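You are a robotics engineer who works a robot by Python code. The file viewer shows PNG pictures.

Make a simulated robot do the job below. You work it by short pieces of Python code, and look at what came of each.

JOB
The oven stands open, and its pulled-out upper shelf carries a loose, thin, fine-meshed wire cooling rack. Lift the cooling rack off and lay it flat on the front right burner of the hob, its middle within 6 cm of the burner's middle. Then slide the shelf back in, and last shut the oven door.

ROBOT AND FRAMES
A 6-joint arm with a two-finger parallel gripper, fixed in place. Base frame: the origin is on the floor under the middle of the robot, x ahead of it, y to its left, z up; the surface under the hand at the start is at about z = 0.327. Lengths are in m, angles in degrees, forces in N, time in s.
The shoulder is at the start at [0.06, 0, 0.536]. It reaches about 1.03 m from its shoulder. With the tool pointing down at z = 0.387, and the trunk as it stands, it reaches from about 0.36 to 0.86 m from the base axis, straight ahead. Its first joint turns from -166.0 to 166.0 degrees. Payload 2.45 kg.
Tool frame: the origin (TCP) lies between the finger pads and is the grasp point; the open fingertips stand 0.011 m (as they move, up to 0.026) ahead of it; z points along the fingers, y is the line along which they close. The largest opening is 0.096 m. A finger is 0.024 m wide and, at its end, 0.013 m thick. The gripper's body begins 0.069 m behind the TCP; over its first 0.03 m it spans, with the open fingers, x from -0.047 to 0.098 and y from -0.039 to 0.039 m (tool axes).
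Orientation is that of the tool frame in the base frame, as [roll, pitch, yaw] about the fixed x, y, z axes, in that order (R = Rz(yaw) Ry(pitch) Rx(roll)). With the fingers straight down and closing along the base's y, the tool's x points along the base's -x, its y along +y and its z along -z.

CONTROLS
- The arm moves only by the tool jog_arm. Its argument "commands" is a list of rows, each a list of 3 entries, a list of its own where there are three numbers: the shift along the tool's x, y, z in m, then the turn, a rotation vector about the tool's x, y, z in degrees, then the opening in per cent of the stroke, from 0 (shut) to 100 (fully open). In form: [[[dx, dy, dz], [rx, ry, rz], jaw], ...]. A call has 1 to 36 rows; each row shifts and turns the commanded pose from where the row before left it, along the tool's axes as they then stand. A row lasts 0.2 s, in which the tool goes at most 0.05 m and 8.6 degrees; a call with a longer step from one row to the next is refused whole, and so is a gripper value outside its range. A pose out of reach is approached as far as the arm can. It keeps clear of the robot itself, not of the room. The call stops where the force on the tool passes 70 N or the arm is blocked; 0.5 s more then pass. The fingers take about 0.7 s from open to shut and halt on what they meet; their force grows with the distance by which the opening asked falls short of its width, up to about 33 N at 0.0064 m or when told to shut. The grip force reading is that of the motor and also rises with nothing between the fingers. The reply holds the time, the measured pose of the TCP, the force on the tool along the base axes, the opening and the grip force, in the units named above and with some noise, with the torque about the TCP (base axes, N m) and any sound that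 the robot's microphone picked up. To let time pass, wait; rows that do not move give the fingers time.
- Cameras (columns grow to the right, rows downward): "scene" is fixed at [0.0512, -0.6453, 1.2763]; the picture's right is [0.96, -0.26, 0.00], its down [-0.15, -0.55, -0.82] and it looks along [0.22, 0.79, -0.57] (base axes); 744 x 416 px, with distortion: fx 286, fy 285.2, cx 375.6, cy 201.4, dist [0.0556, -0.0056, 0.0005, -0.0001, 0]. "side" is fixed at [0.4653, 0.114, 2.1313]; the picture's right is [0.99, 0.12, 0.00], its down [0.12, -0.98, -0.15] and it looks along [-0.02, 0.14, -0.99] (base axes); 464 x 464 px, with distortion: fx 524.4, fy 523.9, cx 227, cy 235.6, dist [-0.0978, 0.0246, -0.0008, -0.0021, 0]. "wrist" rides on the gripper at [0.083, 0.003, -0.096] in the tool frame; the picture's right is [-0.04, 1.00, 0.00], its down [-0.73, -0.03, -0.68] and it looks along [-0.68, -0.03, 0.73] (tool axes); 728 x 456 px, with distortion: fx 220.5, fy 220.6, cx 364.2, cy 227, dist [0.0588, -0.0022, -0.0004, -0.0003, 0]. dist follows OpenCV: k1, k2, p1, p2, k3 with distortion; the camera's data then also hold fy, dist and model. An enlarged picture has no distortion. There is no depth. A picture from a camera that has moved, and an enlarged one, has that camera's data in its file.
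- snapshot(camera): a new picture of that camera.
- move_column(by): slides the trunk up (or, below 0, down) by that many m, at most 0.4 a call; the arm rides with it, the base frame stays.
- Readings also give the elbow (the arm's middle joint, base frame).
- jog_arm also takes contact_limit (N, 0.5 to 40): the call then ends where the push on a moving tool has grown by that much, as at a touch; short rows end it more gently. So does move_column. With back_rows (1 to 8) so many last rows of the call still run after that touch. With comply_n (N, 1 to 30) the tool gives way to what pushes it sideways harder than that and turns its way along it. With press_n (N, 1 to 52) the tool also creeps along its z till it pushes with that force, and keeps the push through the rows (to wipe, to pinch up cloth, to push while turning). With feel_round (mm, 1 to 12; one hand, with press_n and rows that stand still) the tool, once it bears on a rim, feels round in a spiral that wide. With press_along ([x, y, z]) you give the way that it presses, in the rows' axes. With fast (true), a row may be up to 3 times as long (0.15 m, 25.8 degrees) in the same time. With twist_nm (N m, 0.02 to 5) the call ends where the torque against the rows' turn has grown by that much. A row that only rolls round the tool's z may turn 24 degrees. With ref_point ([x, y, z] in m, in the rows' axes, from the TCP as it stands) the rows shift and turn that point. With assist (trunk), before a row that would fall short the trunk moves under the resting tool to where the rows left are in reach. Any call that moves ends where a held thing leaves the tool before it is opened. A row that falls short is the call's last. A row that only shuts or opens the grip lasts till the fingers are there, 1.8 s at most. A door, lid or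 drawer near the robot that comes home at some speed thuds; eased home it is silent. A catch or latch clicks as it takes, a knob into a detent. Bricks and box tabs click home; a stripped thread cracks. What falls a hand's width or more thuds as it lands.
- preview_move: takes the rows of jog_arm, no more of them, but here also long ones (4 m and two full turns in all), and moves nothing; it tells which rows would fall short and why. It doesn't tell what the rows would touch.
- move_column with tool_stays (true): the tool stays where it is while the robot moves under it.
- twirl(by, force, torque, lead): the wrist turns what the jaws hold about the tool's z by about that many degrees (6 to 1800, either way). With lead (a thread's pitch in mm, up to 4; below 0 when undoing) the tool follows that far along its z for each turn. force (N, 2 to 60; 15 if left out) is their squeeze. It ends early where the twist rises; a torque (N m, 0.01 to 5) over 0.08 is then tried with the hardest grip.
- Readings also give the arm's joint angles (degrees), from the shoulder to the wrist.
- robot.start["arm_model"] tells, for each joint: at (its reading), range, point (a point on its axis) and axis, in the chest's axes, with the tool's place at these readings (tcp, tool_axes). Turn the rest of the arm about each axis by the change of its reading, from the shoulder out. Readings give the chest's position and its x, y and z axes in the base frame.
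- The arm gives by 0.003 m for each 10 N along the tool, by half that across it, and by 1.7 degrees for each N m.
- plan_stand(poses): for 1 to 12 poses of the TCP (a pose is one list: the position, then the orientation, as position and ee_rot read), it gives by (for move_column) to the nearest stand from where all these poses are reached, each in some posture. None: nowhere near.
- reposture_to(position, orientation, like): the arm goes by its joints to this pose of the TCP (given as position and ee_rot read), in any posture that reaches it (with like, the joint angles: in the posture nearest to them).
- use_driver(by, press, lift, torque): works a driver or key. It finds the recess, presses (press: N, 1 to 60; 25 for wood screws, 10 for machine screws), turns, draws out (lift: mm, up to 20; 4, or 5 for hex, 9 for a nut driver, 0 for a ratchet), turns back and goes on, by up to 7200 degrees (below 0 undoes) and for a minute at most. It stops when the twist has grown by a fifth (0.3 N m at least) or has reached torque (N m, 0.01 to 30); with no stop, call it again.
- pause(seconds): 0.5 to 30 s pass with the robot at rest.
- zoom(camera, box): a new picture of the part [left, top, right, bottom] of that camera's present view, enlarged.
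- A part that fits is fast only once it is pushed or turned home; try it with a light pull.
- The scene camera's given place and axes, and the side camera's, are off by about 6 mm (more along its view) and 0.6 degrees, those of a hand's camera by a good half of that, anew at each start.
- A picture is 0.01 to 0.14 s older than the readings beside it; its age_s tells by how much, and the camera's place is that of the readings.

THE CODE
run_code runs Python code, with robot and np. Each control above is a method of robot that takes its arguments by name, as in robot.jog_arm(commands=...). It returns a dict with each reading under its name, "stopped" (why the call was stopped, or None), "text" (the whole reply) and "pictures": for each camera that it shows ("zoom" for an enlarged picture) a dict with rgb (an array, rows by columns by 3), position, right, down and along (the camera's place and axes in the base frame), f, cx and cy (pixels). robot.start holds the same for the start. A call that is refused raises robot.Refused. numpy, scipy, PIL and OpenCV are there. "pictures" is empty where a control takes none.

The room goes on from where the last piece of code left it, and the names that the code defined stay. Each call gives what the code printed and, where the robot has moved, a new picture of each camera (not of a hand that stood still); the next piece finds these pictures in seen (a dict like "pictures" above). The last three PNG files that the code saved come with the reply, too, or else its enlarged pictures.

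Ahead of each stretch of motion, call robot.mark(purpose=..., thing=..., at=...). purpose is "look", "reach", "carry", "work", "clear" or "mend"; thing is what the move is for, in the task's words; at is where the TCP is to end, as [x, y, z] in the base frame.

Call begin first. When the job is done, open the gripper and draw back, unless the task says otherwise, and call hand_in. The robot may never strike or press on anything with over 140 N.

Request:
begin()

```text
The code runs in /workdir/runs/start0.
time_s: 0.0
position: [0.4883, -0.0242, 0.8477]
ee_rot: [-179.9, 0.0, -180.0]
wrist_force: [-0.1, 0.0, -0.1]
wrist_torque: [0.03, 0.01, 0.0]
gripper_width: 0.0962
gripper_force: 0.1
joint angles: [3.3, 3.1, 0.0, 74.8, 0.0, 102.1, -3.3]
elbow: [0.12, -0.0042, 0.9487]
trunk travel left (down, up): [-0.071, 0.079]
chest position: [0.0011, 0.0001, 0.5349]
chest axes: [[1.0, 0.0, -0.0001], [0.0, 1.0, -0.0001], [0.0001, 0.0001, 1.0]]
at 0 s; pictures: scene, wrist, side
```

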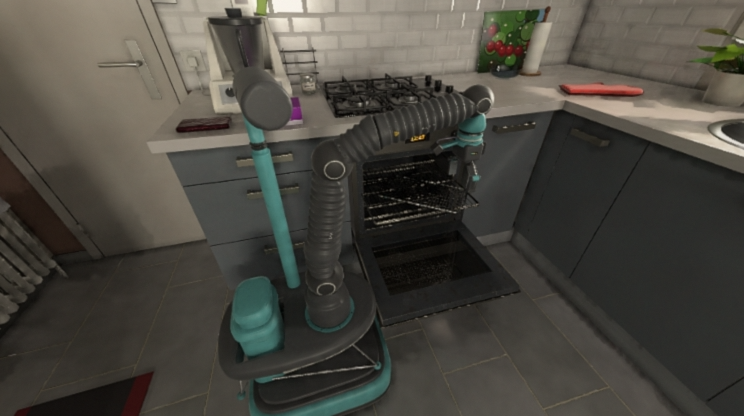

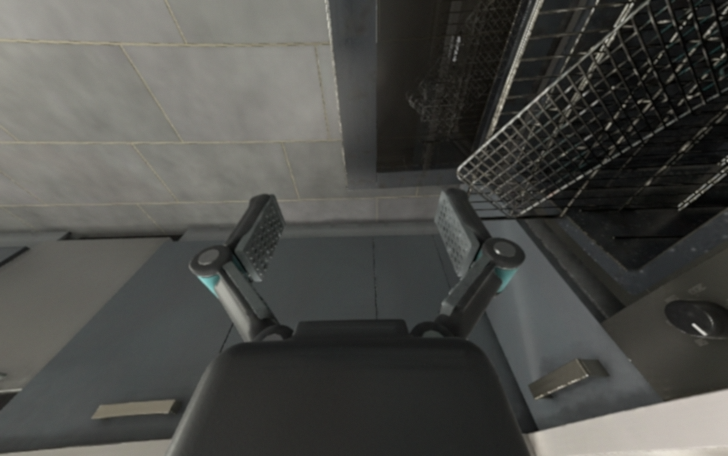

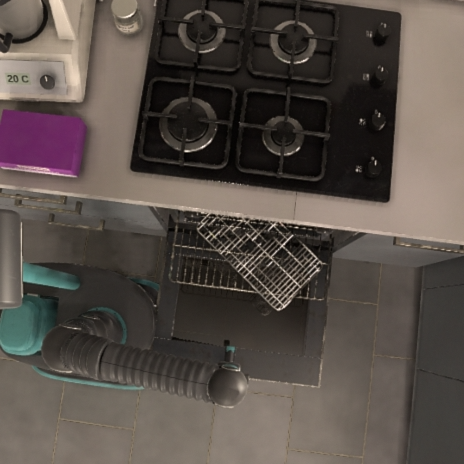

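```python
import numpy as np, cv2
from PIL import Image
print(robot.start.keys())
print(robot.start['arm_model'])
print(robot.start['text'])
for k,v in robot.start['pictures'].items():
    print(k,{a:b for a,b in v.items() if a!='rgb'})
z1=robot.zoom(camera='side',box=[160,190,340,330])
z2=robot.zoom(camera='scene',box=[340,130,520,260])
z3=robot.zoom(camera='side',box=[120,0,410,230])
for z in (z1,z2,z3):
    p=z['pictures']['zoom'];print({a:b for a,b in p.items() if a!='rgb'},p['rgb'].shape)
```

```text
dict_keys(['stopped', 'text', 'time_s', 'position', 'ee_rot', 'wrist_force', 'wrist_torque', 'gripper_width', 'gripper_force', 'joint angles', 'elbow', 'trunk travel left (down, up)', 'chest position', 'chest axes', 'pictures', 'arm_model'])
{'at': [3.27, 3.09, 0.0, 74.77, 0.0, 102.14, -3.26], 'range': [[-164.0, 164.0], [-84.0, 118.0], [0.0, 0.0], [2.0, 147.0], [-164.0, 164.0], [-115.0, 115.0], [-172.0, 172.0]], 'point': [[0.06, 0.0, -0.1749], [0.06, 0.0, 0.0001], [0.0667, -0.0004, 0.1247], [0.1223, -0.0036, 0.4133], [0.2338, -0.01, 0.4783], [0.4887, -0.0245, 0.5332], [0.4887, -0.0245, 0.4632]], 'axis': [[0.0001, 0.0001, -1.0], [0.057, 0.9984, 0.0001], [0.0, 0.0, 0.0], [0.057, 0.9984, 0.0001], [0.976, -0.0557, 0.2103], [0.057, 0.9984, 0.0], [0.0001, 0.0, -1.0]], 'slides': [False, False, False, False, False, False, False], 'tcp': [0.4887, -0.0245, 0.3116], 'tool_axes': [[-1.0, 0.0, -0.0001], [0.0, 1.0, 0.0], [0.0001, 0.0, -1.0]]}
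time_s: 0.0
position: [0.4883, -0.0242, 0.8477]
ee_rot: [-179.9, 0.0, -180.0]
wrist_force: [-0.1, 0.0, -0.1]
wrist_torque: [0.03, 0.01, 0.0]
gripper_width: 0.0962
gripper_force: 0.1
joint angles: [3.3, 3.1, 0.0, 74.8, 0.0, 102.1, -3.3]
elbow: [0.12, -0.0042, 0.9487]
trunk travel left (down, up): [-0.071, 0.079]
chest position: [0.0011, 0.0001, 0.5349]
chest axes: [[1.0, 0.0, -0.0001], [0.0, 1.0, -0.0001], [0.0001, 0.0001, 1.0]]
scene {'position': array([ 0.0512, -0.6453,  1.2763]), 'right': array([ 0.9648, -0.2631,  0.    ]), 'down': array([-0.15  , -0.5503, -0.8214]), 'along': array([ 0.2161,  0.7924, -0.5704]), 'f': 286.0, 'cx': 375.6, 'cy': 201.4, 'fy': 285.2, 'dist': array([ 0.0556, -0.0056,  0.0005, -0.0001,  0.    ]), 'model': 'radial', 'age_s': 0.08}
wrist {'position': array([ 0.4044, -0.0209,  0.9443]), 'right': array([0.0402, 0.9992, 0.    ]), 'down': array([ 0.7337, -0.0295,  0.6789]), 'along': array([ 0.6783, -0.0273, -0.7343]), 'f': 220.5, 'cx': 364.2, 'cy': 227.0, 'fy': 220.6, 'dist': array([ 0.0588, -0.0022, -0.0004, -0.0003,  0.    ]), 'model': 'radial', 'age_s': 0.03}
side {'position': array([0.4653, 0.114 , 2.1313]), 'right': array([0.9927, 0.1207, 0.    ]), 'down': array([ 0.1195, -0.9821, -0.1457]), 'along': array([-0.0176,  0.1446, -0.9893]), 'f': 524.4, 'cx': 227.0, 'cy': 235.6, 'fy': 523.9, 'dist': array([-0.0978,  0.0246, -0.0008, -0.0021,  0.    ]), 'model': 'radial', 'age_s': 0.105}
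{'position': array([0.4653, 0.114 , 2.1313]), 'right': array([0.9927, 0.1207, 0.    ]), 'down': array([ 0.1195, -0.9821, -0.1457]), 'along': array([-0.0176,  0.1446, -0.9893]), 'f': 1342.0, 'cx': 171.9, 'cy': 168.6, 'age_s': 0.105} (464, 464, 3)
{'position': array([ 0.0512, -0.6453,  1.2763]), 'right': array([ 0.9648, -0.2631,  0.    ]), 'down': array([-0.15  , -0.5503, -0.8214]), 'along': array([ 0.2161,  0.7924, -0.5704]), 'f': 918.1, 'cx': 200.3, 'cy': 228.8, 'age_s': 0.08} (417, 744, 3)
{'position': array([0.4653, 0.114 , 2.1313]), 'right': array([0.9927, 0.1207, 0.    ]), 'down': array([ 0.1195, -0.9821, -0.1457]), 'along': array([-0.0176,  0.1446, -0.9893]), 'f': 815.3, 'cx': 169.5, 'cy': 387.2, 'age_s': 0.105} (464, 464, 3)
at 0 s; pictures: 002_zoom.png, 003_zoom.png, 004_zoom.png
```

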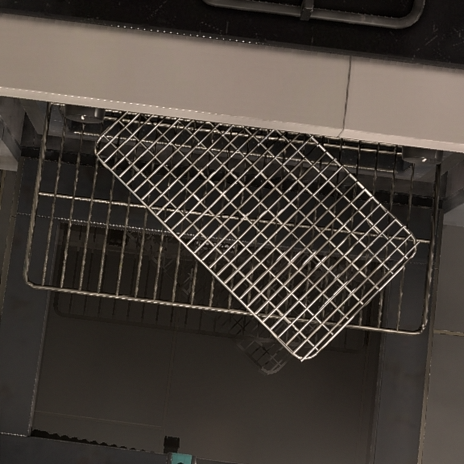

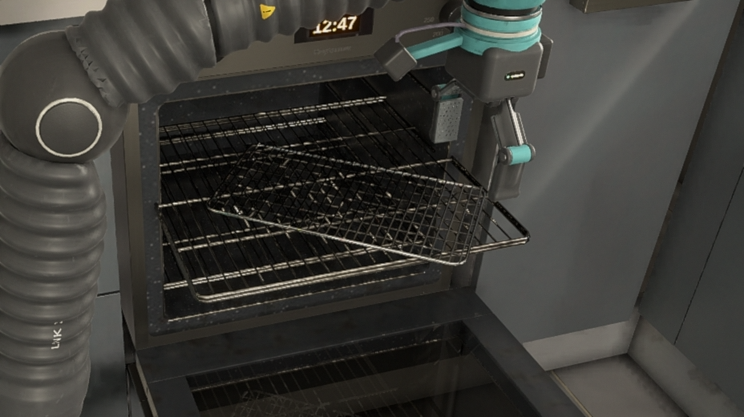

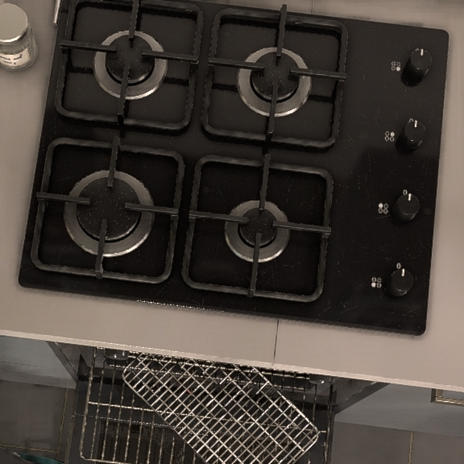

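```python
from scipy.spatial.transform import Rotation as Rot
def ray(p,u,v):
    fx=p['f'];fy=p.get('fy',fx)
    if 'dist' in p and p['dist'] is not None:
        K=np.array([[fx,0,p['cx']],[0,fy,p['cy']],[0,0,1]])
        x,y=cv2.undistortPointsIter(np.array([[[u,v]]],float),K,np.array(p['dist']),None,None,(3,100,1e-9))[0,0]
    else:
        x=(u-p['cx'])/fx;y=(v-p['cy'])/fy
    d=x*np.array(p['right'])+y*np.array(p['down'])+np.array(p['along'])
    return np.array(p['position']),d/np.linalg.norm(d)
def proj(p,P):
    P=np.atleast_2d(P)-p['position']
    c=np.stack([P@p['right'],P@p['down'],P@p['along']],1)
    fx=p['f'];fy=p.get('fy',fx)
    K=np.array([[fx,0,p['cx']],[0,fy,p['cy']],[0,0,1]])
    d=np.array(p['dist']) if 'dist' in p else np.zeros(5)
    return cv2.projectPoints(c,np.zeros(3),np.zeros(3),K,d)[0][:,0]
def tri(*obs):
    A=np.zeros((3,3));b=np.zeros(3);rs=[]
    for p,u,v in obs:
        o,d=ray(p,u,v);M=np.eye(3)-np.outer(d,d);A+=M;b+=M@o;rs.append((o,M))
    X=np.linalg.solve(A,b)
    return X.round(4),[round(float(np.linalg.norm(M@(X-o))),4) for o,M in rs]
def onz(p,u,v,z):
    o,d=ray(p,u,v);return (o+d*(z-o[2])/d[2]).round(4)
def Z(cam,box,name=None,up=1):
    p=robot.zoom(camera=cam,box=box)['pictures']['zoom']
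    if name:
        im=Image.fromarray(p['rgb']); 
        if up!=1: im=im.resize((im.width*up,im.height*up),Image.BICUBIC)
        im.save(name)
    return p
S0=robot.start['pictures']
zs=z1['pictures']['zoom'];zc=z2['pictures']['zoom'];zh=z3['pictures']['zoom']
a=Z('side',[245,240,335,330],'a.png',2)
b=Z('scene',[410,170,490,215],'b.png')
c=Z('wrist',[420,60,728,253],'c.png')
```

```text
at 0 s; pictures: a.png, b.png, c.png
```

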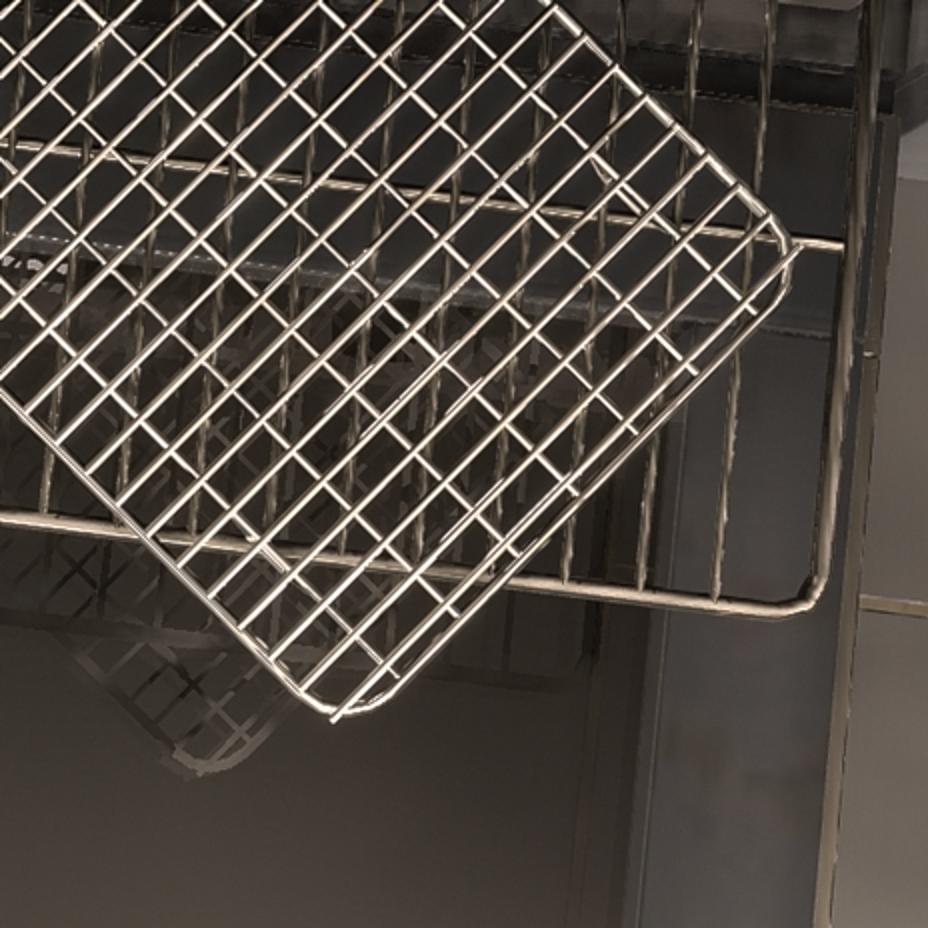

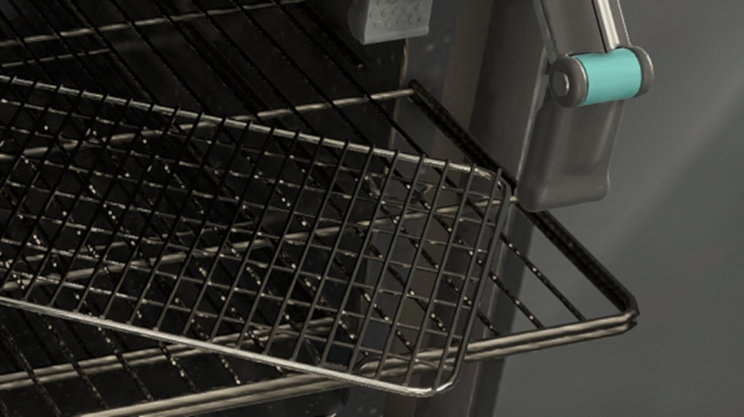

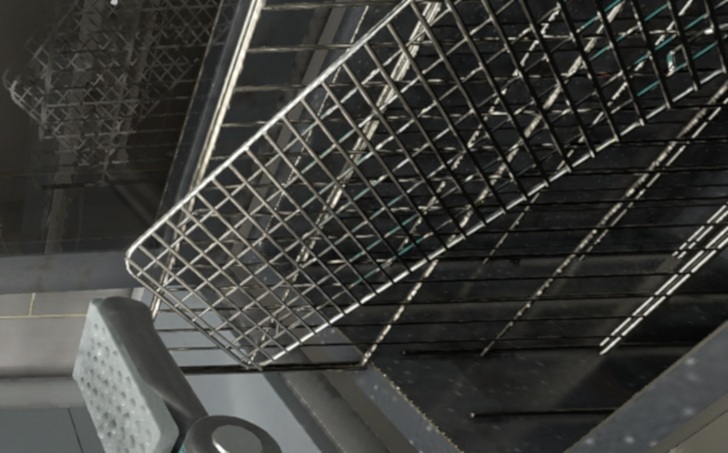

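```python
print('near corner',tri((a,335/2,716/2),(b,437,393)),tri((a,335/2,716/2),(c,126,262)),tri((a,335/2,716/2),(b,437,393),(c,126,262)))
print('right corner',tri((a,797/2,247/2),(b,503,172)),tri((a,797/2,247/2),(b,503,172),(c,259,369)))
print('shelf FR corner',tri((a,815/2,605/2),(b,634,318)))
print('shelf FL corner',tri((zs,28,284),(zc,200,298)))
print('rack left corner',tri((zs,96,150),(zc,208,207)))
d=Z('side',[165,200,255,290],'a.png',2)
e=Z('scene',[358,165,438,210],'b.png')
f=Z('scene',[358,190,438,235],'c.png')
```

```text
near corner (array([0.6056, 0.1426, 0.5928]), [0.0064, 0.0064]) (array([0.6126, 0.1388, 0.5827]), [0.0008, 0.0008]) (array([0.6062, 0.1394, 0.5927]), [0.0049, 0.0087, 0.0056])
right corner (array([0.7225, 0.2922, 0.5946]), [0.0074, 0.0074]) (array([0.7239, 0.2894, 0.5884]), [0.0059, 0.0115, 0.0095])
shelf FR corner (array([0.7399, 0.193 , 0.5726]), [0.0091, 0.0091])
shelf FL corner (array([0.2835, 0.1893, 0.5715]), [0.005, 0.005])
rack left corner (array([0.3412, 0.3529, 0.5892]), [0.0068, 0.0068])
at 0 s; pictures: a.png, b.png, c.png
```

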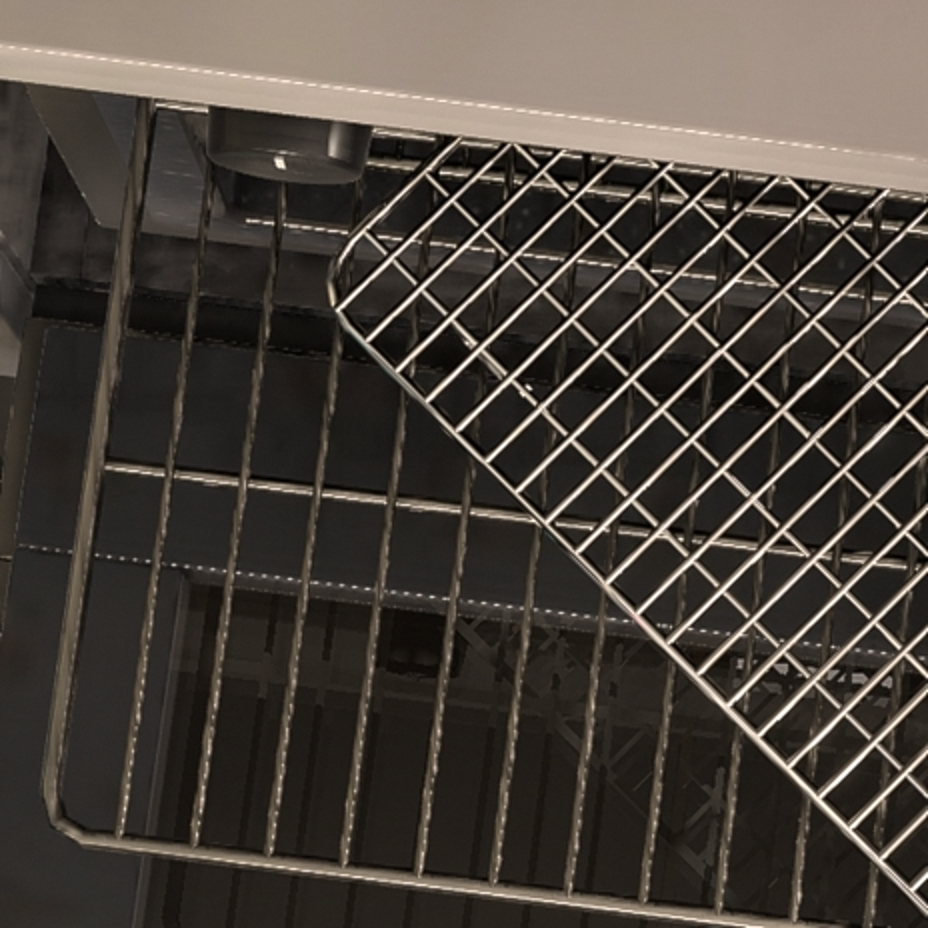

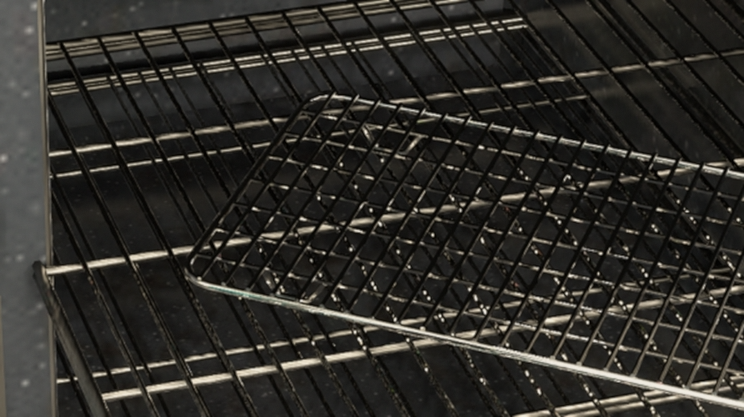

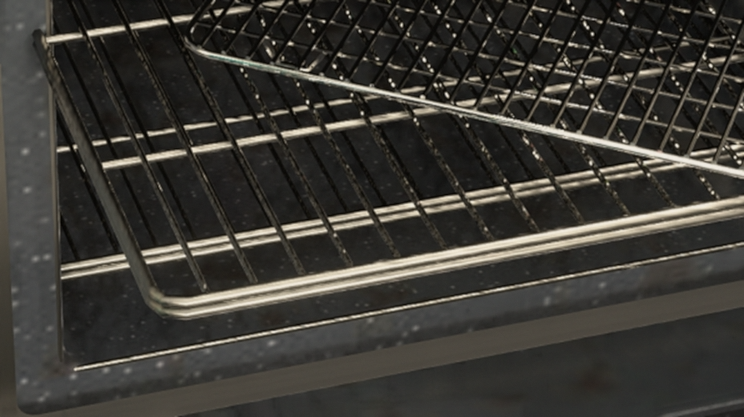

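```python
g=Z('scene',[340,215,540,335],'a.png',2)
h=Z('scene',[315,55,475,145],'b.png',2)
i_=Z('side',[140,220,340,420],'c.png',2)
```

```text
at 0 s; pictures: a.png, b.png, c.png
```

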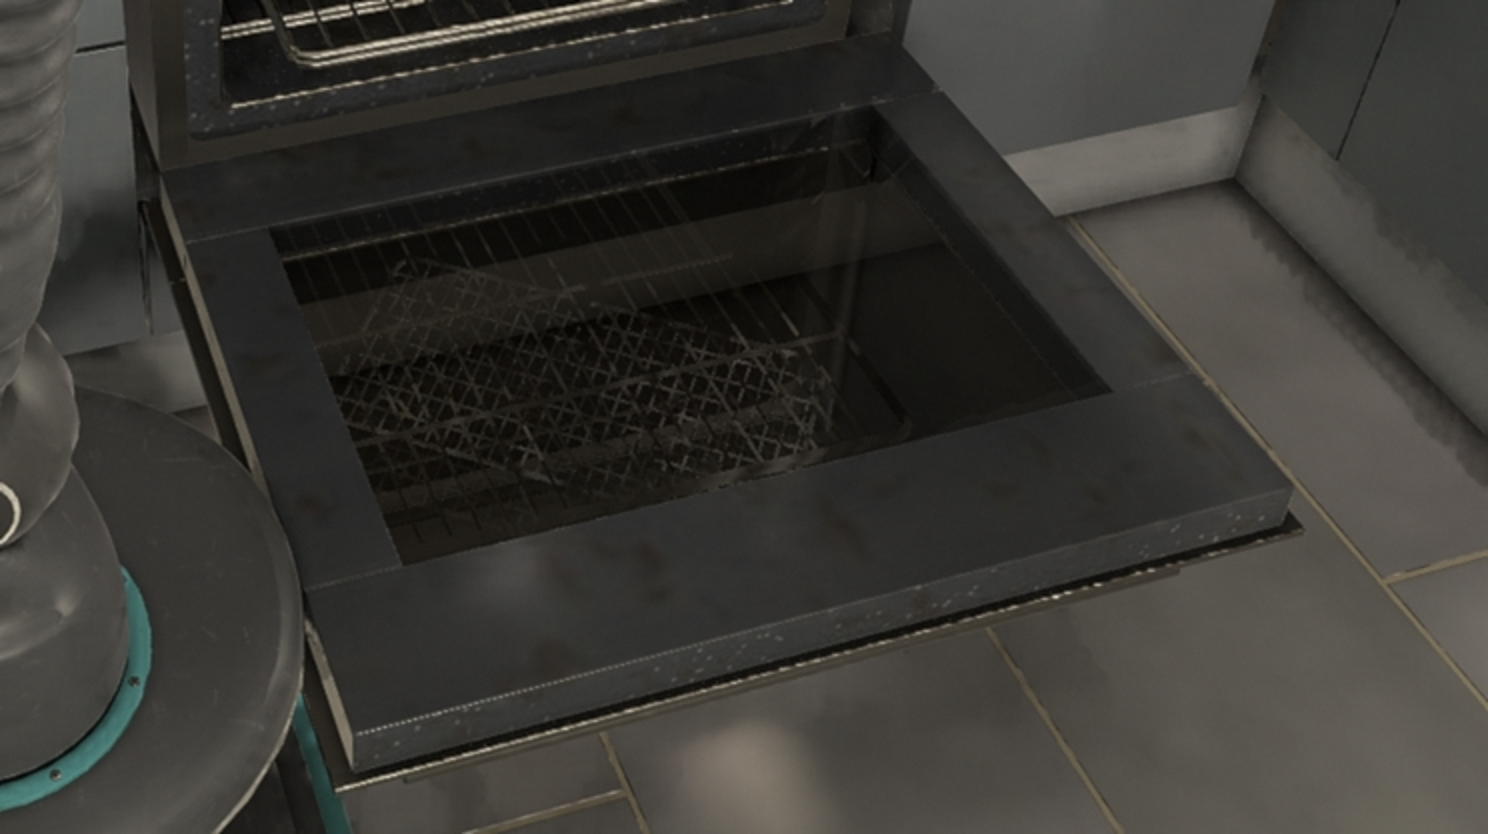

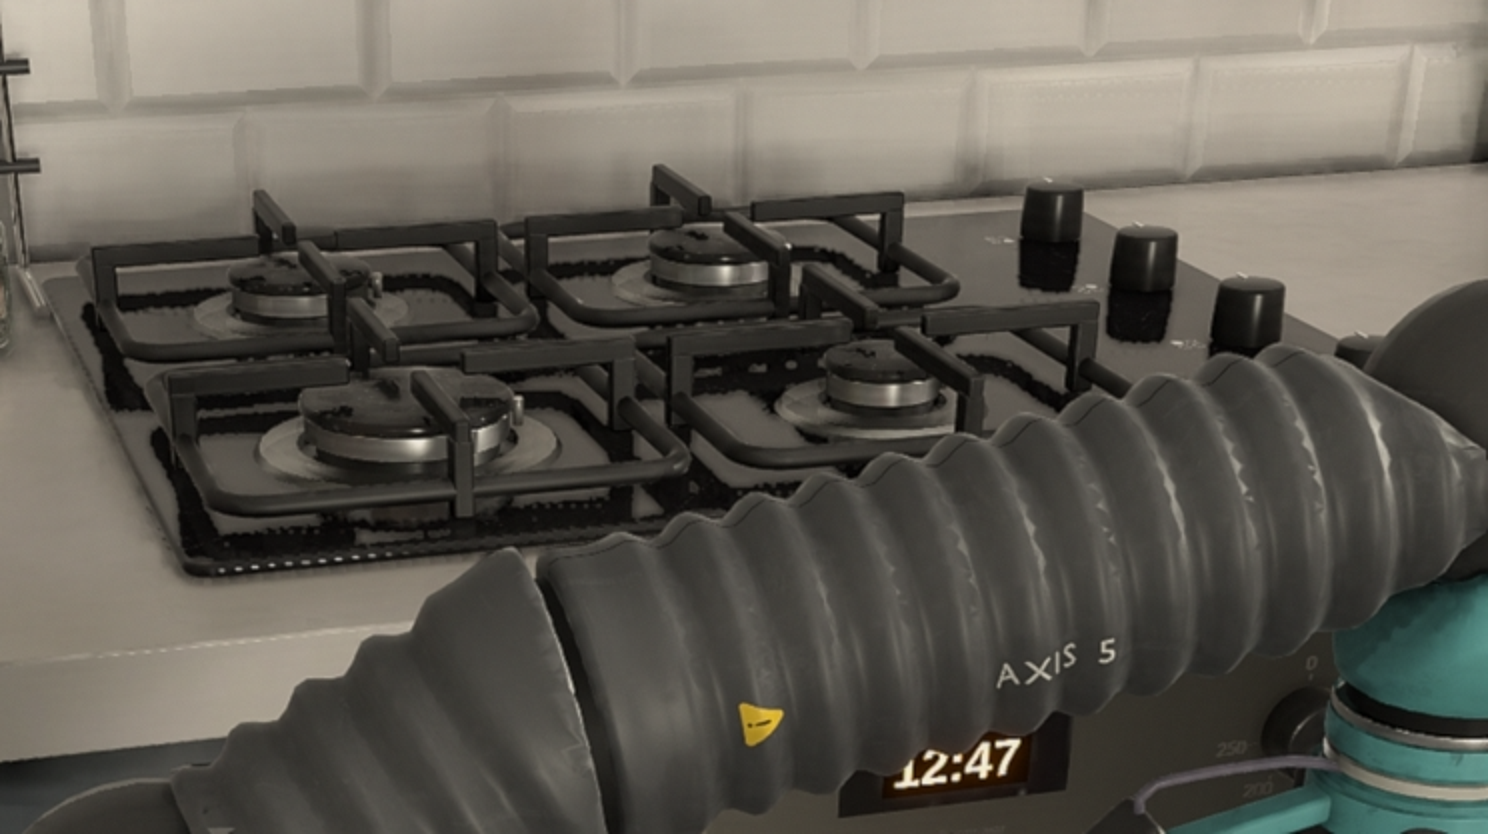

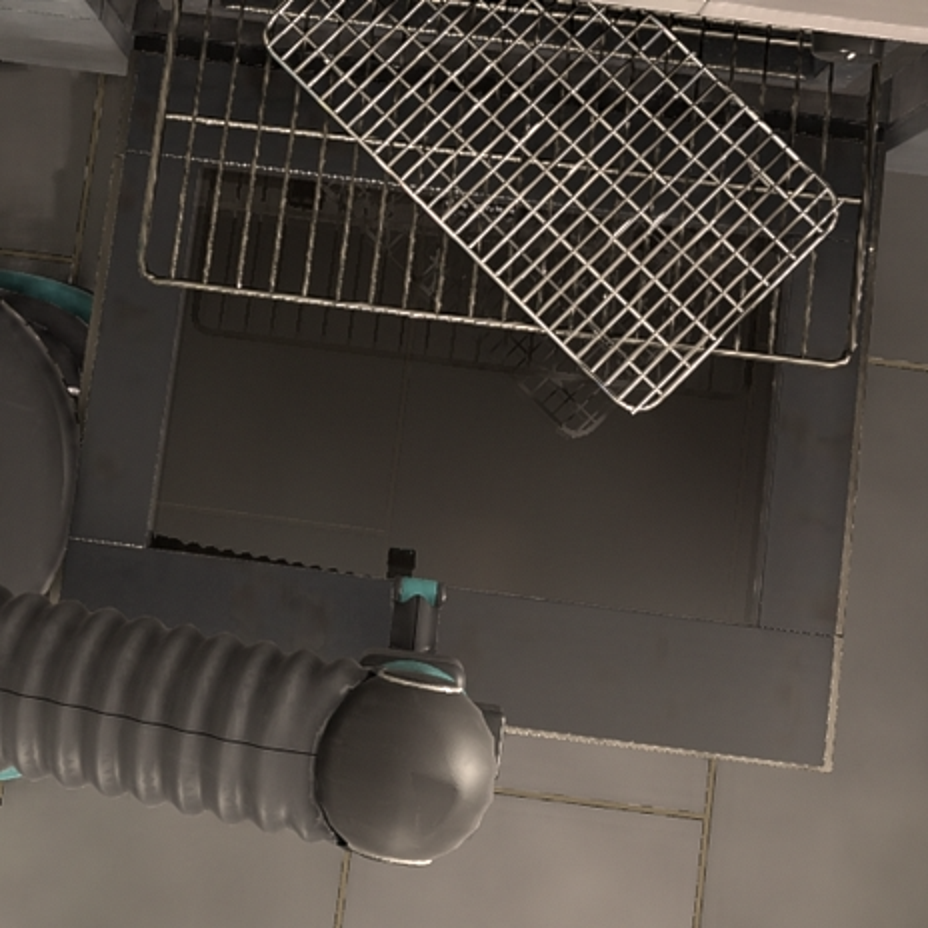

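```python
print('door outer FR',tri((g,1303/2,531/2),(i_,831/2,769/2)))
print('door inner FR',tri((g,1292/2,488/2),(i_,826/2,765/2)))
print('window FR',tri((g,1113/2,392/2),(i_,760/2,627/2)))
print('window FL',tri((g,402/2,566/2),(i_,146/2,547/2)))
print('window BL',tri((g,270/2,228/2),(i_,199/2,164/2)))
print('seam BL',tri((g,186/2,242/2),(i_,124/2,153/2)))
print('hob FL',tri((h,190/2,572/2),(zh,19,286)))
print('FR burner left prong outer',tri((h,670/2,338/2),(zh,190,216)))
print('FR burner right prong outer',tri((h,1098/2,301/2),(zh,331,232)))
print('FR burner front prong outer',tri((h,975/2,376/2),(zh,252,293)))
print('FR burner back prong outer',tri((h,810/2,265/2),(zh,268,155)))
print('knob 3',tri((h,1252/2,283/2),(zh,408,205)))
j=Z('scene',[425,80,505,190],'a.png',2)
k=Z('side',[190,330,270,410],'b.png',2)
l=Z('side',[225,70,345,190],'c.png',2)
```

```text
door outer FR (array([ 0.7999, -0.0911,  0.3346]), [0.0075, 0.0075])
door inner FR (array([ 0.789 , -0.0842,  0.3669]), [0.0088, 0.0088])
window FR (array([0.7332, 0.0052, 0.3655]), [0.0079, 0.0079])
window FL (array([0.2883, 0.0042, 0.3615]), [0.0032, 0.0032])
window BL (array([0.2878, 0.2875, 0.3496]), [0.0034, 0.0034])
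seam BL (array([0.2313, 0.2886, 0.3504]), [0.0031, 0.0031])
hob FL (array([0.191 , 0.42  , 0.9203]), [0.0054, 0.0054])
FR burner left prong outer (array([0.4352, 0.5483, 0.9642]), [0.0091, 0.0091])
FR burner right prong outer (array([0.6454, 0.5486, 0.9678]), [0.0101, 0.0101])
FR burner front prong outer (array([0.5391, 0.4415, 0.9679]), [0.0097, 0.0097])
FR burner back prong outer (array([0.5408, 0.6575, 0.9659]), [0.0093, 0.0093])
knob 3 (array([0.7584, 0.6096, 0.9559]), [0.0105, 0.0105])
at 0 s; pictures: a.png, b.png, c.png
```

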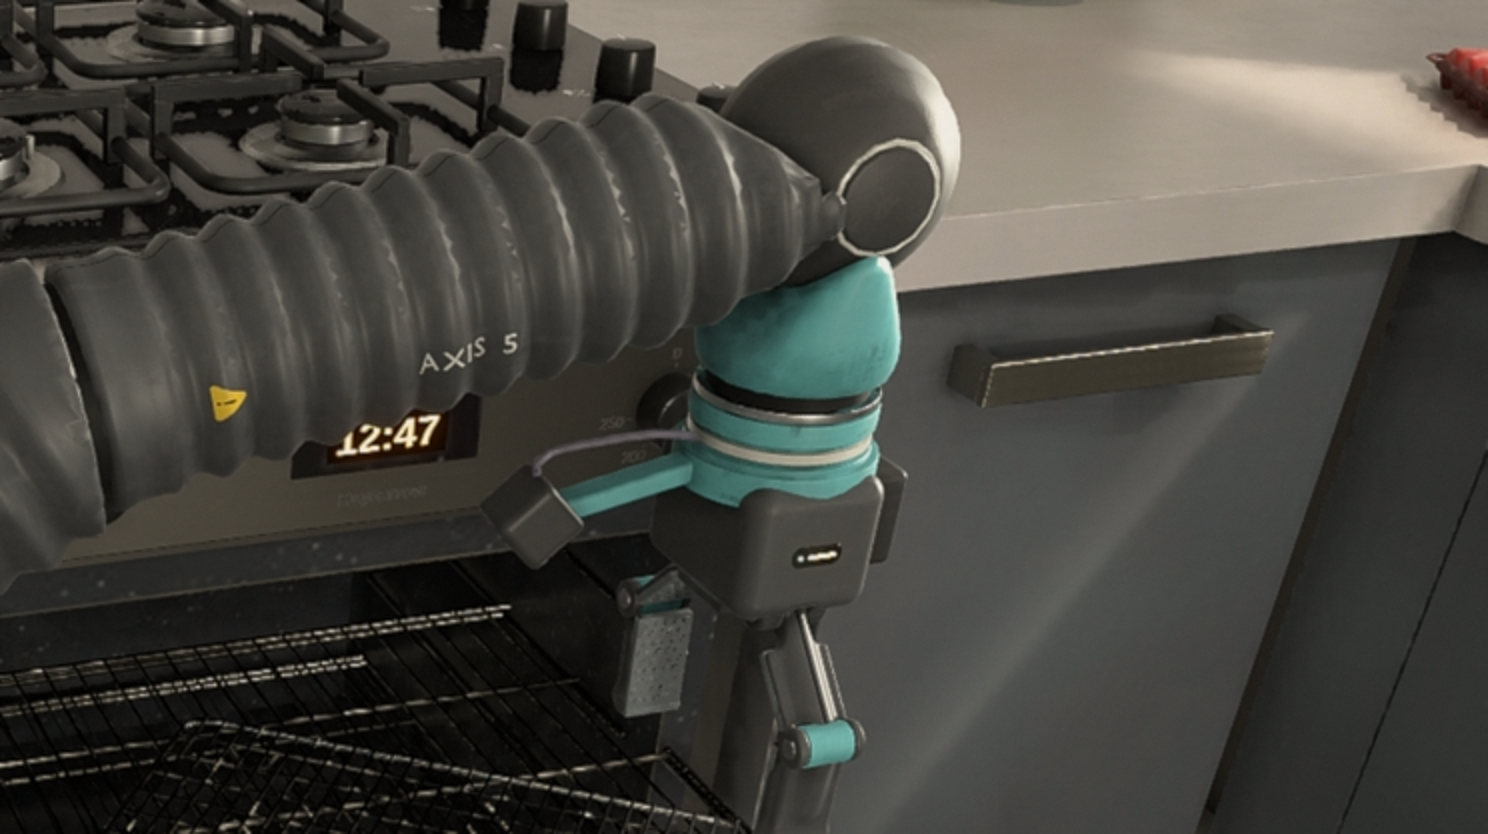

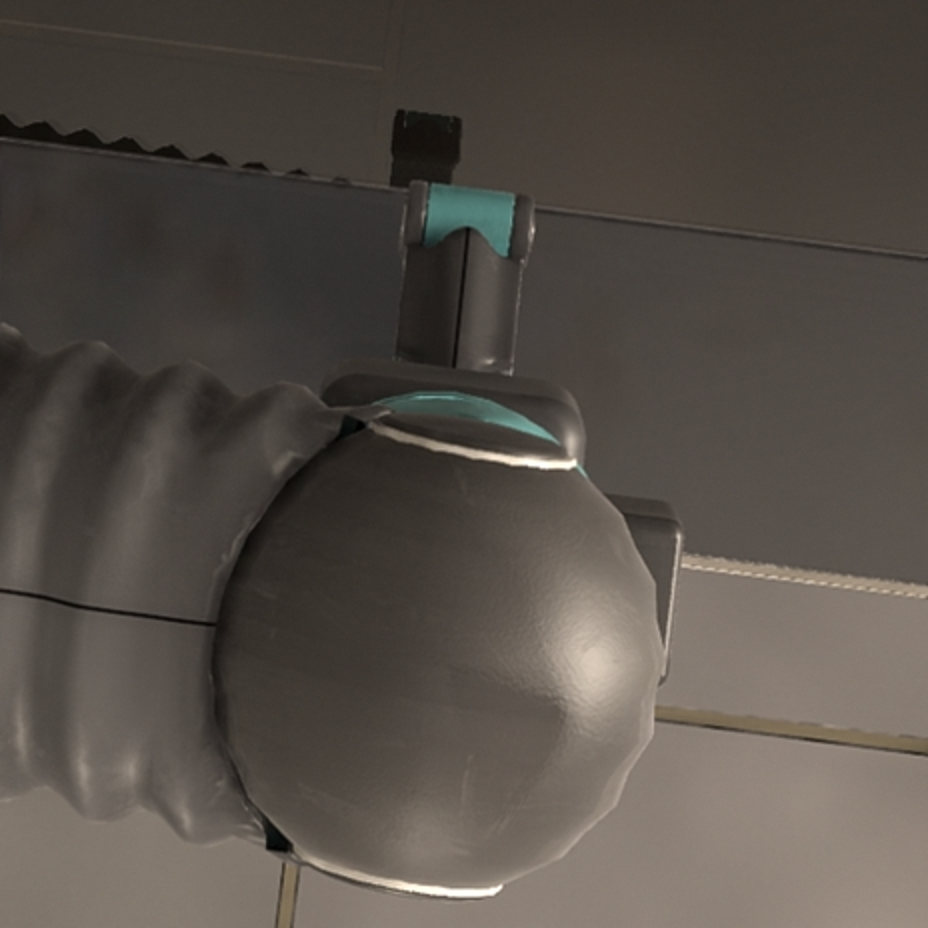

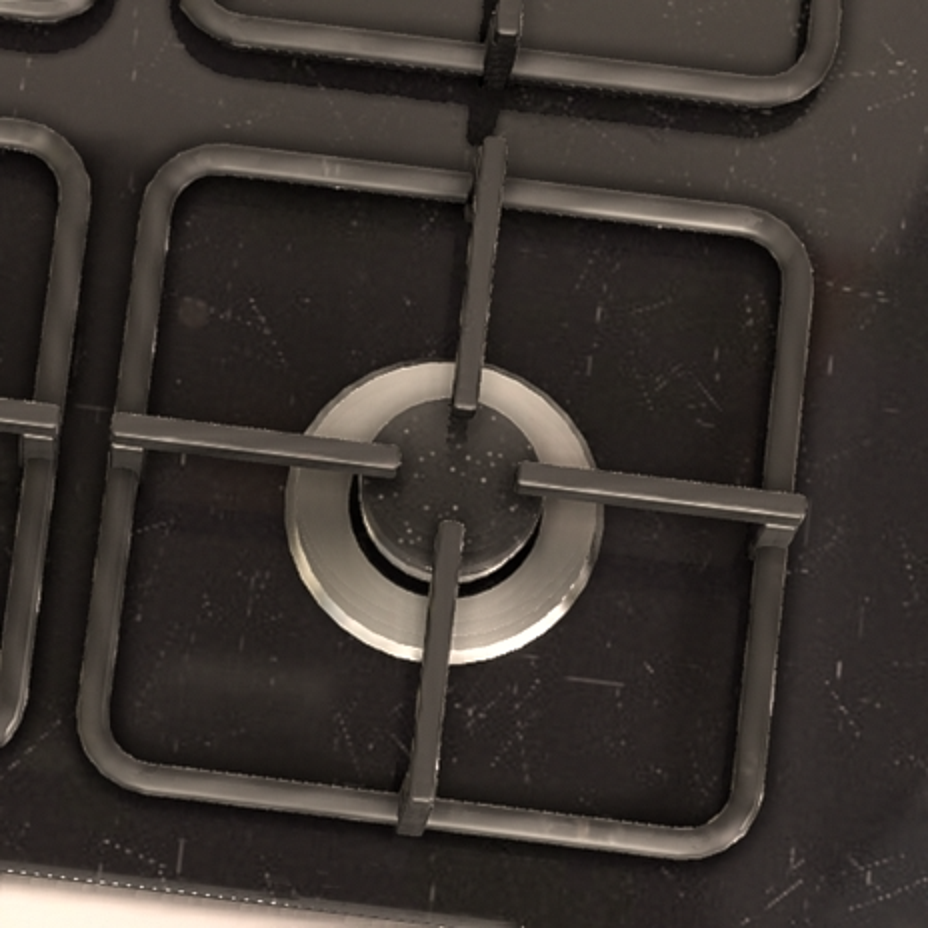

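```python
from scipy.optimize import least_squares
def sphere_dir(p,pts):
    D=np.array([ray(p,u/2,v/2)[1] for u,v in pts])
    n=np.linalg.lstsq(D,np.ones(len(D)),rcond=None)[0]
    c=1/np.linalg.norm(n);n*=c
    return proj(p,p['position']+n)[0],np.sqrt(1-c*c)
print(sphere_dir(k,[(212,660),(660,660),(620,805),(330,445),(262,800),(620,510),(225,580),(655,735)]),proj(k,[0.4883,-0.0242,1.0693]))
print(sphere_dir(j,[(838,36),(961,155),(930,72),(765,62),(728,110),(948,210),(885,43)]),proj(j,[0.4883,-0.0242,1.0693]))
print(proj(j,[0.4883,0.0239,0.8367])*2, proj(b,[0.4883,0.0239,0.8367]),proj(c,[0.4883,0.0239,0.8367]))
m=Z('wrist',[220,130,540,330],'a.png',2)
n=Z('wrist',[510,230,728,440],'b.png',2)
o=Z('side',[300,190,464,354],'c.png',2)
```

```text
(array([219.71435293, 326.28704466]), np.float64(0.0367293678308048)) [[231.5158304  307.93526733]]
(array([416.05147561,  82.88080216]), np.float64(0.04918365968981206)) [[434.5003891   92.13140721]]
[[681.10573959 738.79498368]] [[430.61430795  71.14250976]] [[ 94.97238576 339.79073615]]
at 0 s; pictures: a.png, b.png, c.png
```

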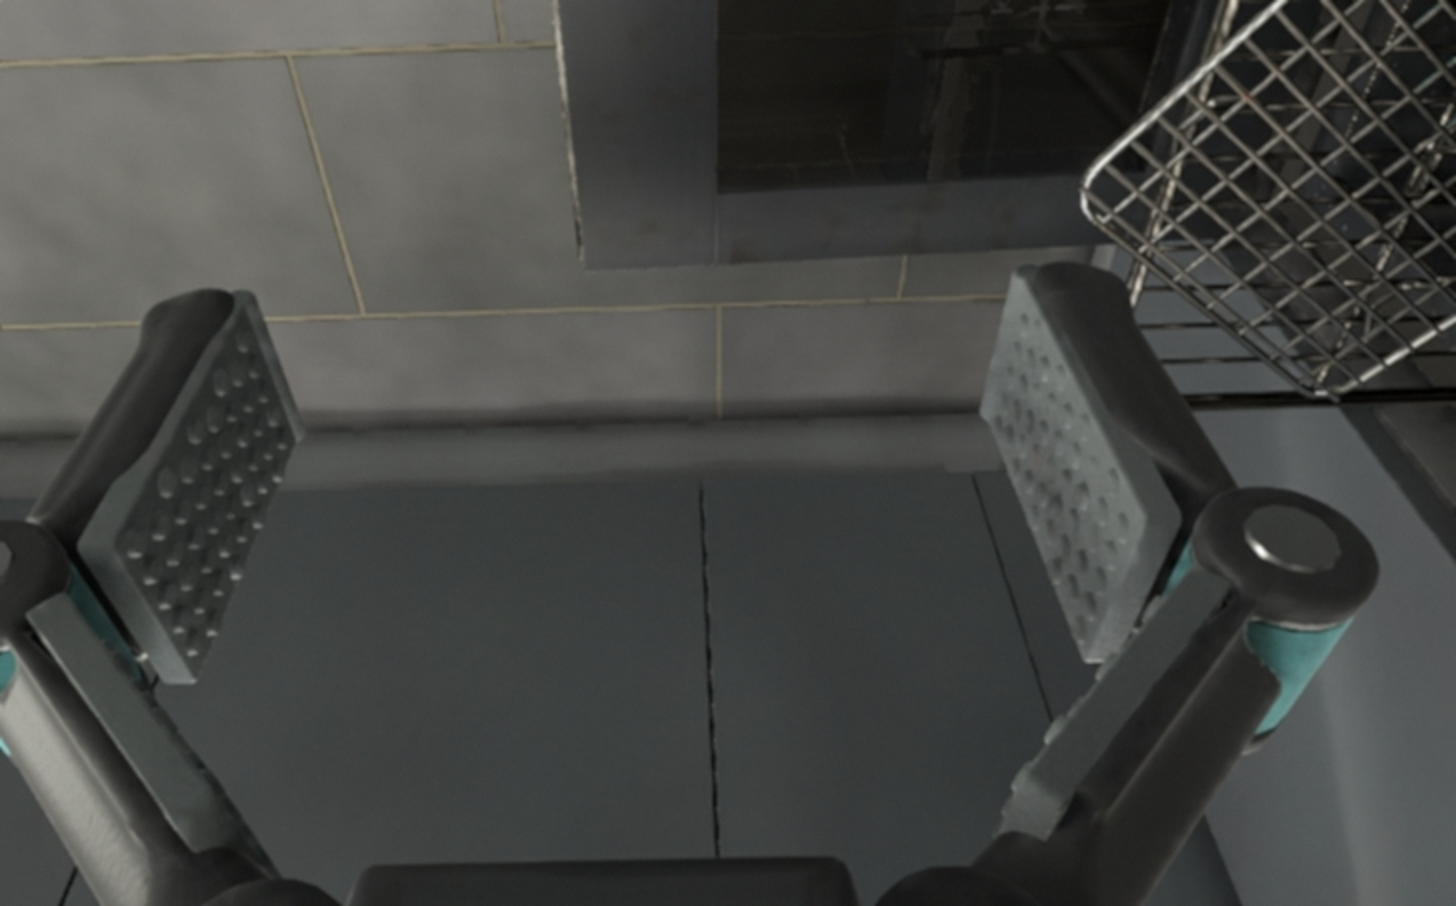

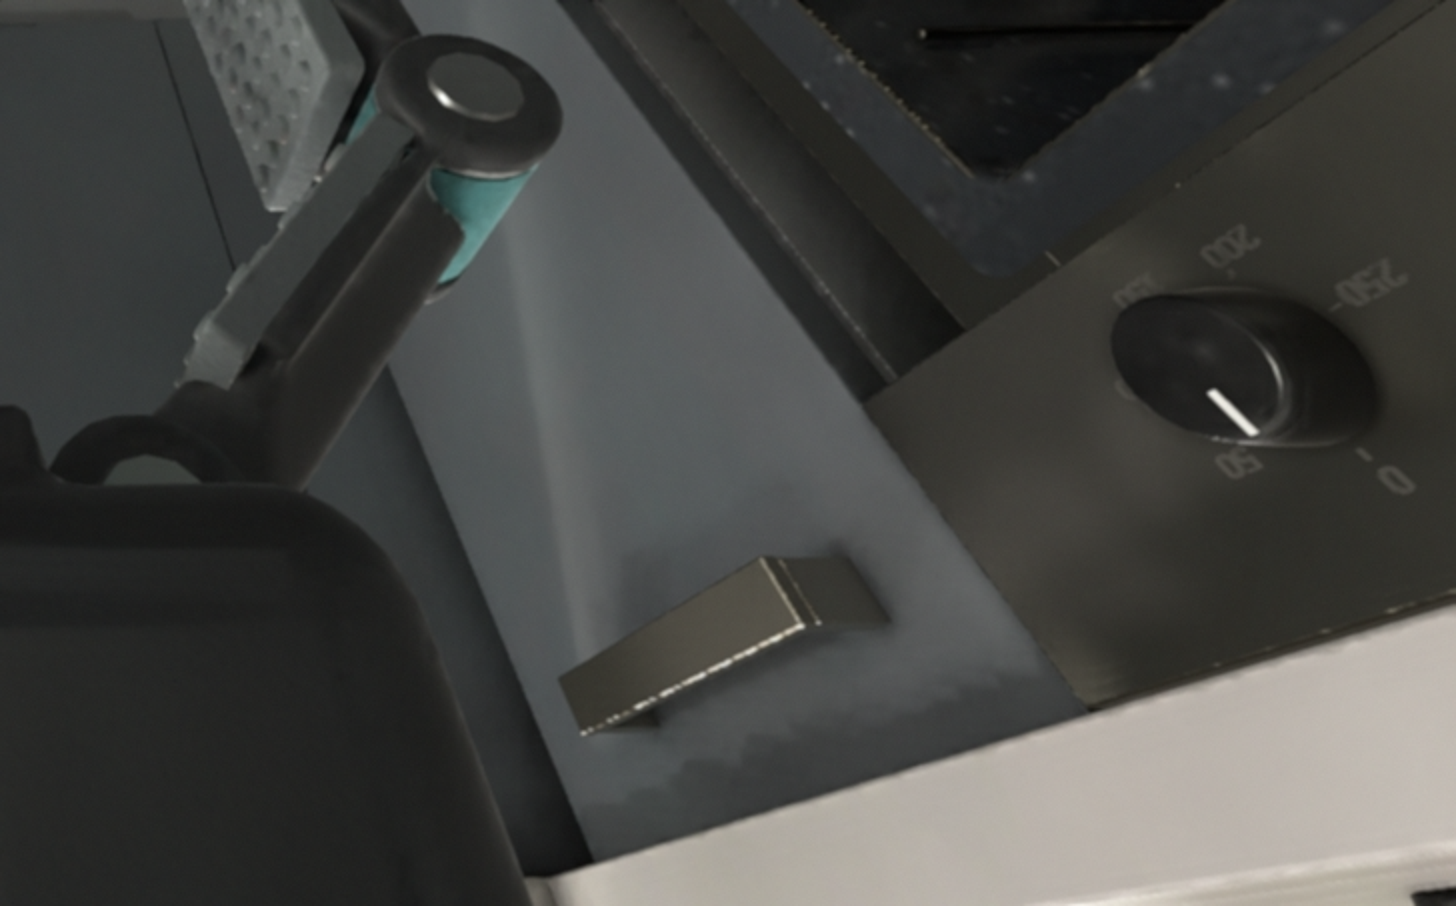

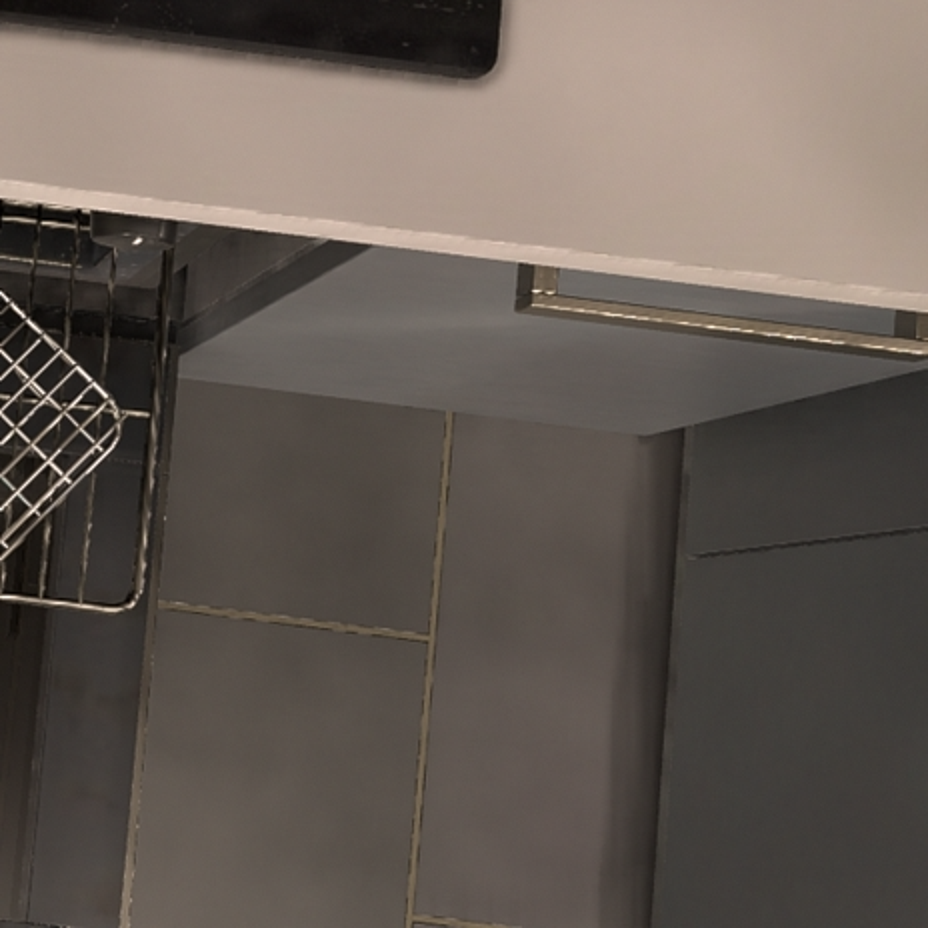

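```python
def camof(p):
    if np.linalg.norm(p['position']-S0['side']['position'])<1e-3: return 'side'
    if np.linalg.norm(p['position']-S0['scene']['position'])<1e-3: return 'scene'
    return 'wrist'
CAL={k_:np.zeros(6) for k_ in ('side','scene','wrist')}
def cor(p,cal=None):
    cal=cal or CAL
    x=cal[camof(p)]
    R=np.stack([p['right'],p['down'],p['along']],1)
    R2=R@Rot.from_rotvec(x[3:]).as_matrix()
    q=dict(p);q['position']=p['position']+R@x[:3];q['right'],q['down'],q['along']=R2.T
    return q
def H(p,u,v): return (p,u/2-.25,v/2-.25)
OBS={
'near':[H(a,335,716),(b,437,393),(c,126,262)],
'rightc':[H(a,797,247),(b,503,172),(c,259,369)],
'shelfFR':[H(a,815,605),(b,634,316)],
'shelfFL':[H(d,62,828),(f,163,305)],
'rackL':[H(d,332,300),(e,190,277)],
'doorFR':[H(g,1303,531),H(i_,831,769)],
'doorinFR':[H(g,1292,488),H(m,585,269)],
'winFR':[H(g,1113,392),H(i_,760,627),H(m,718,194)],
'winFL':[H(g,402,566),H(i_,146,547)],
'winBL':[H(g,270,228),H(i_,199,164)],
'seamBL':[H(g,186,242),H(i_,124,153)],
'seamFR':[H(g,1197,374),H(i_,838,635),H(m,717,263)],
'pL':[H(h,670,338),H(l,113,425)],
'pR':[H(h,1098,301),H(l,806,510)],
'pF':[H(h,975,376),H(l,421,798)],
'pB':[H(h,810,265),H(l,495,138)],
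'pLi':[H(h,850,319),H(l,401,458)],
'pRi':[H(h,924,311),H(l,520,474)],
'hand':[H(j,990,367),H(n,802,625),H(o,531,306)],
'tileA':[H(g,1385,582),H(m,720,305),H(o,413,919)],
'tileB':[H(m,902,297),H(o,432,638)],
'tileC':[H(g,627,793),],
'tileD':[H(i_,706,817),H(m,500,45)],
'wrist':[(k,219.7,326.3),(j,416.05,82.9)],
'tipL1':[(b,367,44),H(m,1013,272)],
'tipL2':[(b,429,37),H(m,981,413)],
'tipR1':[H(m,252,296)],
'tipR2':[H(m,303,436)],
}
KNOWN={'wrist':([0.4883,-0.0242,1.0693],[.001,.001,.002]),
'tipL1':([0.4773,0.0239,0.8367],[.001,.001,.002]),'tipL2':([0.4993,0.0239,0.8367],[.001,.001,.002]),
'tipR1':([0.4773,-0.0723,0.8367],[.001,.001,.002]),'tipR2':([0.4993,-0.0723,0.8367],[.001,.001,.002]),
'tileA':([1,0,0],[9,9,.001]),'tileB':([1,0,0],[9,9,.001]),'tileC':([.5,0,0],[9,9,.001]),'tileD':([1,0,0],[9,9,.001])}
SAMEZ=[('pL','pR'),('pF','pB'),('pL','pF'),('winFR','winFL'),('shelfFR','shelfFL')]
def bundle(verbose=True):
    names=list(OBS)
    X0=np.array([KNOWN[n_][0] if n_ in KNOWN else tri(*OBS[n_])[0] for n_ in names],float)
    def res(x,rep=False):
        cal={'side':x[:6],'scene':x[6:12],'wrist':x[12:18]};X=x[18:].reshape(-1,3);r=[]
        sg=np.array([.005,.005,.01,.008,.008,.008])
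        r+=list(x[:6]/sg)+list(x[6:12]/sg)+list(x[12:18]/(sg*.55))
        for n_,P in zip(names,X):
            ee=[]
            for p,u,v in OBS[n_]:
                q=cor(p,cal);er=(proj(q,P)[0]-[u,v])/p['f']
                s={'side':.0006,'scene':.001,'wrist':.002}[camof(p)]
                r+=list(er/s);ee.append(round(float(np.linalg.norm(er/s)),1))
            if n_ in KNOWN: r+=list((P-KNOWN[n_][0])/KNOWN[n_][1])
            if rep: print(n_,P.round(4),ee)
        for a_,b_ in SAMEZ: r.append((X[names.index(a_),2]-X[names.index(b_),2])/.001)
        return np.array(r)
    s=least_squares(res,np.r_[np.zeros(18),X0.ravel()],loss='soft_l1',x_scale=.01)
    res(s.x,verbose)
    for i,k_ in enumerate(('side','scene','wrist')):
        CAL[k_]=s.x[6*i:6*i+6];print(k_,(CAL[k_][:3]*1000).round(1),np.degrees(CAL[k_][3:]).round(2))
    return dict(zip(names,s.x[18:].reshape(-1,3)))
PT=bundle()
```

```text
near [0.6179 0.1471 0.5725] [1.3, 1.0, 2.5]
rightc [0.7366 0.2978 0.572 ] [1.0, 1.1, 0.5]
shelfFR [0.7541 0.1971 0.5514] [0.6, 1.2]
shelfFL [0.2904 0.1967 0.5517] [0.9, 1.6]
rackL [0.3497 0.3572 0.5728] [0.6, 1.2]
doorFR [ 0.8169 -0.0904  0.2987] [0.3, 0.2]
doorinFR [ 0.8014 -0.0852  0.3369] [0.2, 0.2]
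winFR [0.7483 0.0083 0.333 ] [0.5, 0.7, 0.5]
winFL [0.2936 0.0099 0.333 ] [0.3, 0.2]
winBL [0.2941 0.2961 0.3257] [0.7, 0.5]
seamBL [0.2367 0.2973 0.3274] [0.6, 0.4]
seamFR [0.8068 0.0086 0.3295] [0.9, 0.3, 0.9]
pL [0.4446 0.5571 0.9559] [0.9, 0.3]
pR [0.6588 0.5564 0.956 ] [0.2, 0.1]
pF [0.5512 0.4513 0.9562] [0.6, 0.2]
pB [0.5517 0.6644 0.9562] [1.0, 0.4]
pLi [0.5335 0.5573 0.9568] [0.2, 0.1]
pRi [0.5702 0.5563 0.958 ] [0.4, 0.2]
hand [0.873  0.3422 0.824 ] [0.9, 0.2, 0.3]
tileA [ 1.0788  0.0248 -0.    ] [0.2, 0.9, 0.3]
tileB [ 1.0762e+00  2.2930e-01 -1.0000e-04] [1.2, 0.5]
tileC [0.4683 0.0272 0.    ] [0.0]
tileD [ 7.715e-01 -1.776e-01  1.000e-04] [0.7, 1.4]
wrist [ 0.4884 -0.0243  1.0685] [0.0, 0.2]
tipL1 [0.4767 0.024  0.8368] [1.0, 0.3]
tipL2 [0.4999 0.024  0.8371] [0.6, 0.2]
tipR1 [ 0.4768 -0.0728  0.8363] [0.2]
tipR2 [ 0.4997 -0.0722  0.838 ] [0.1]
side [ 1.  -1.4  5.8] [ 0.17  0.14 -0.13]
scene [ 0.6  2.7 -7.4] [-0.33  0.46  0.67]
wrist [ 3.1 -0.7 -0.4] [-0.24  0.19  0.  ]
at 0 s; pictures: none, as the robot has not moved
```

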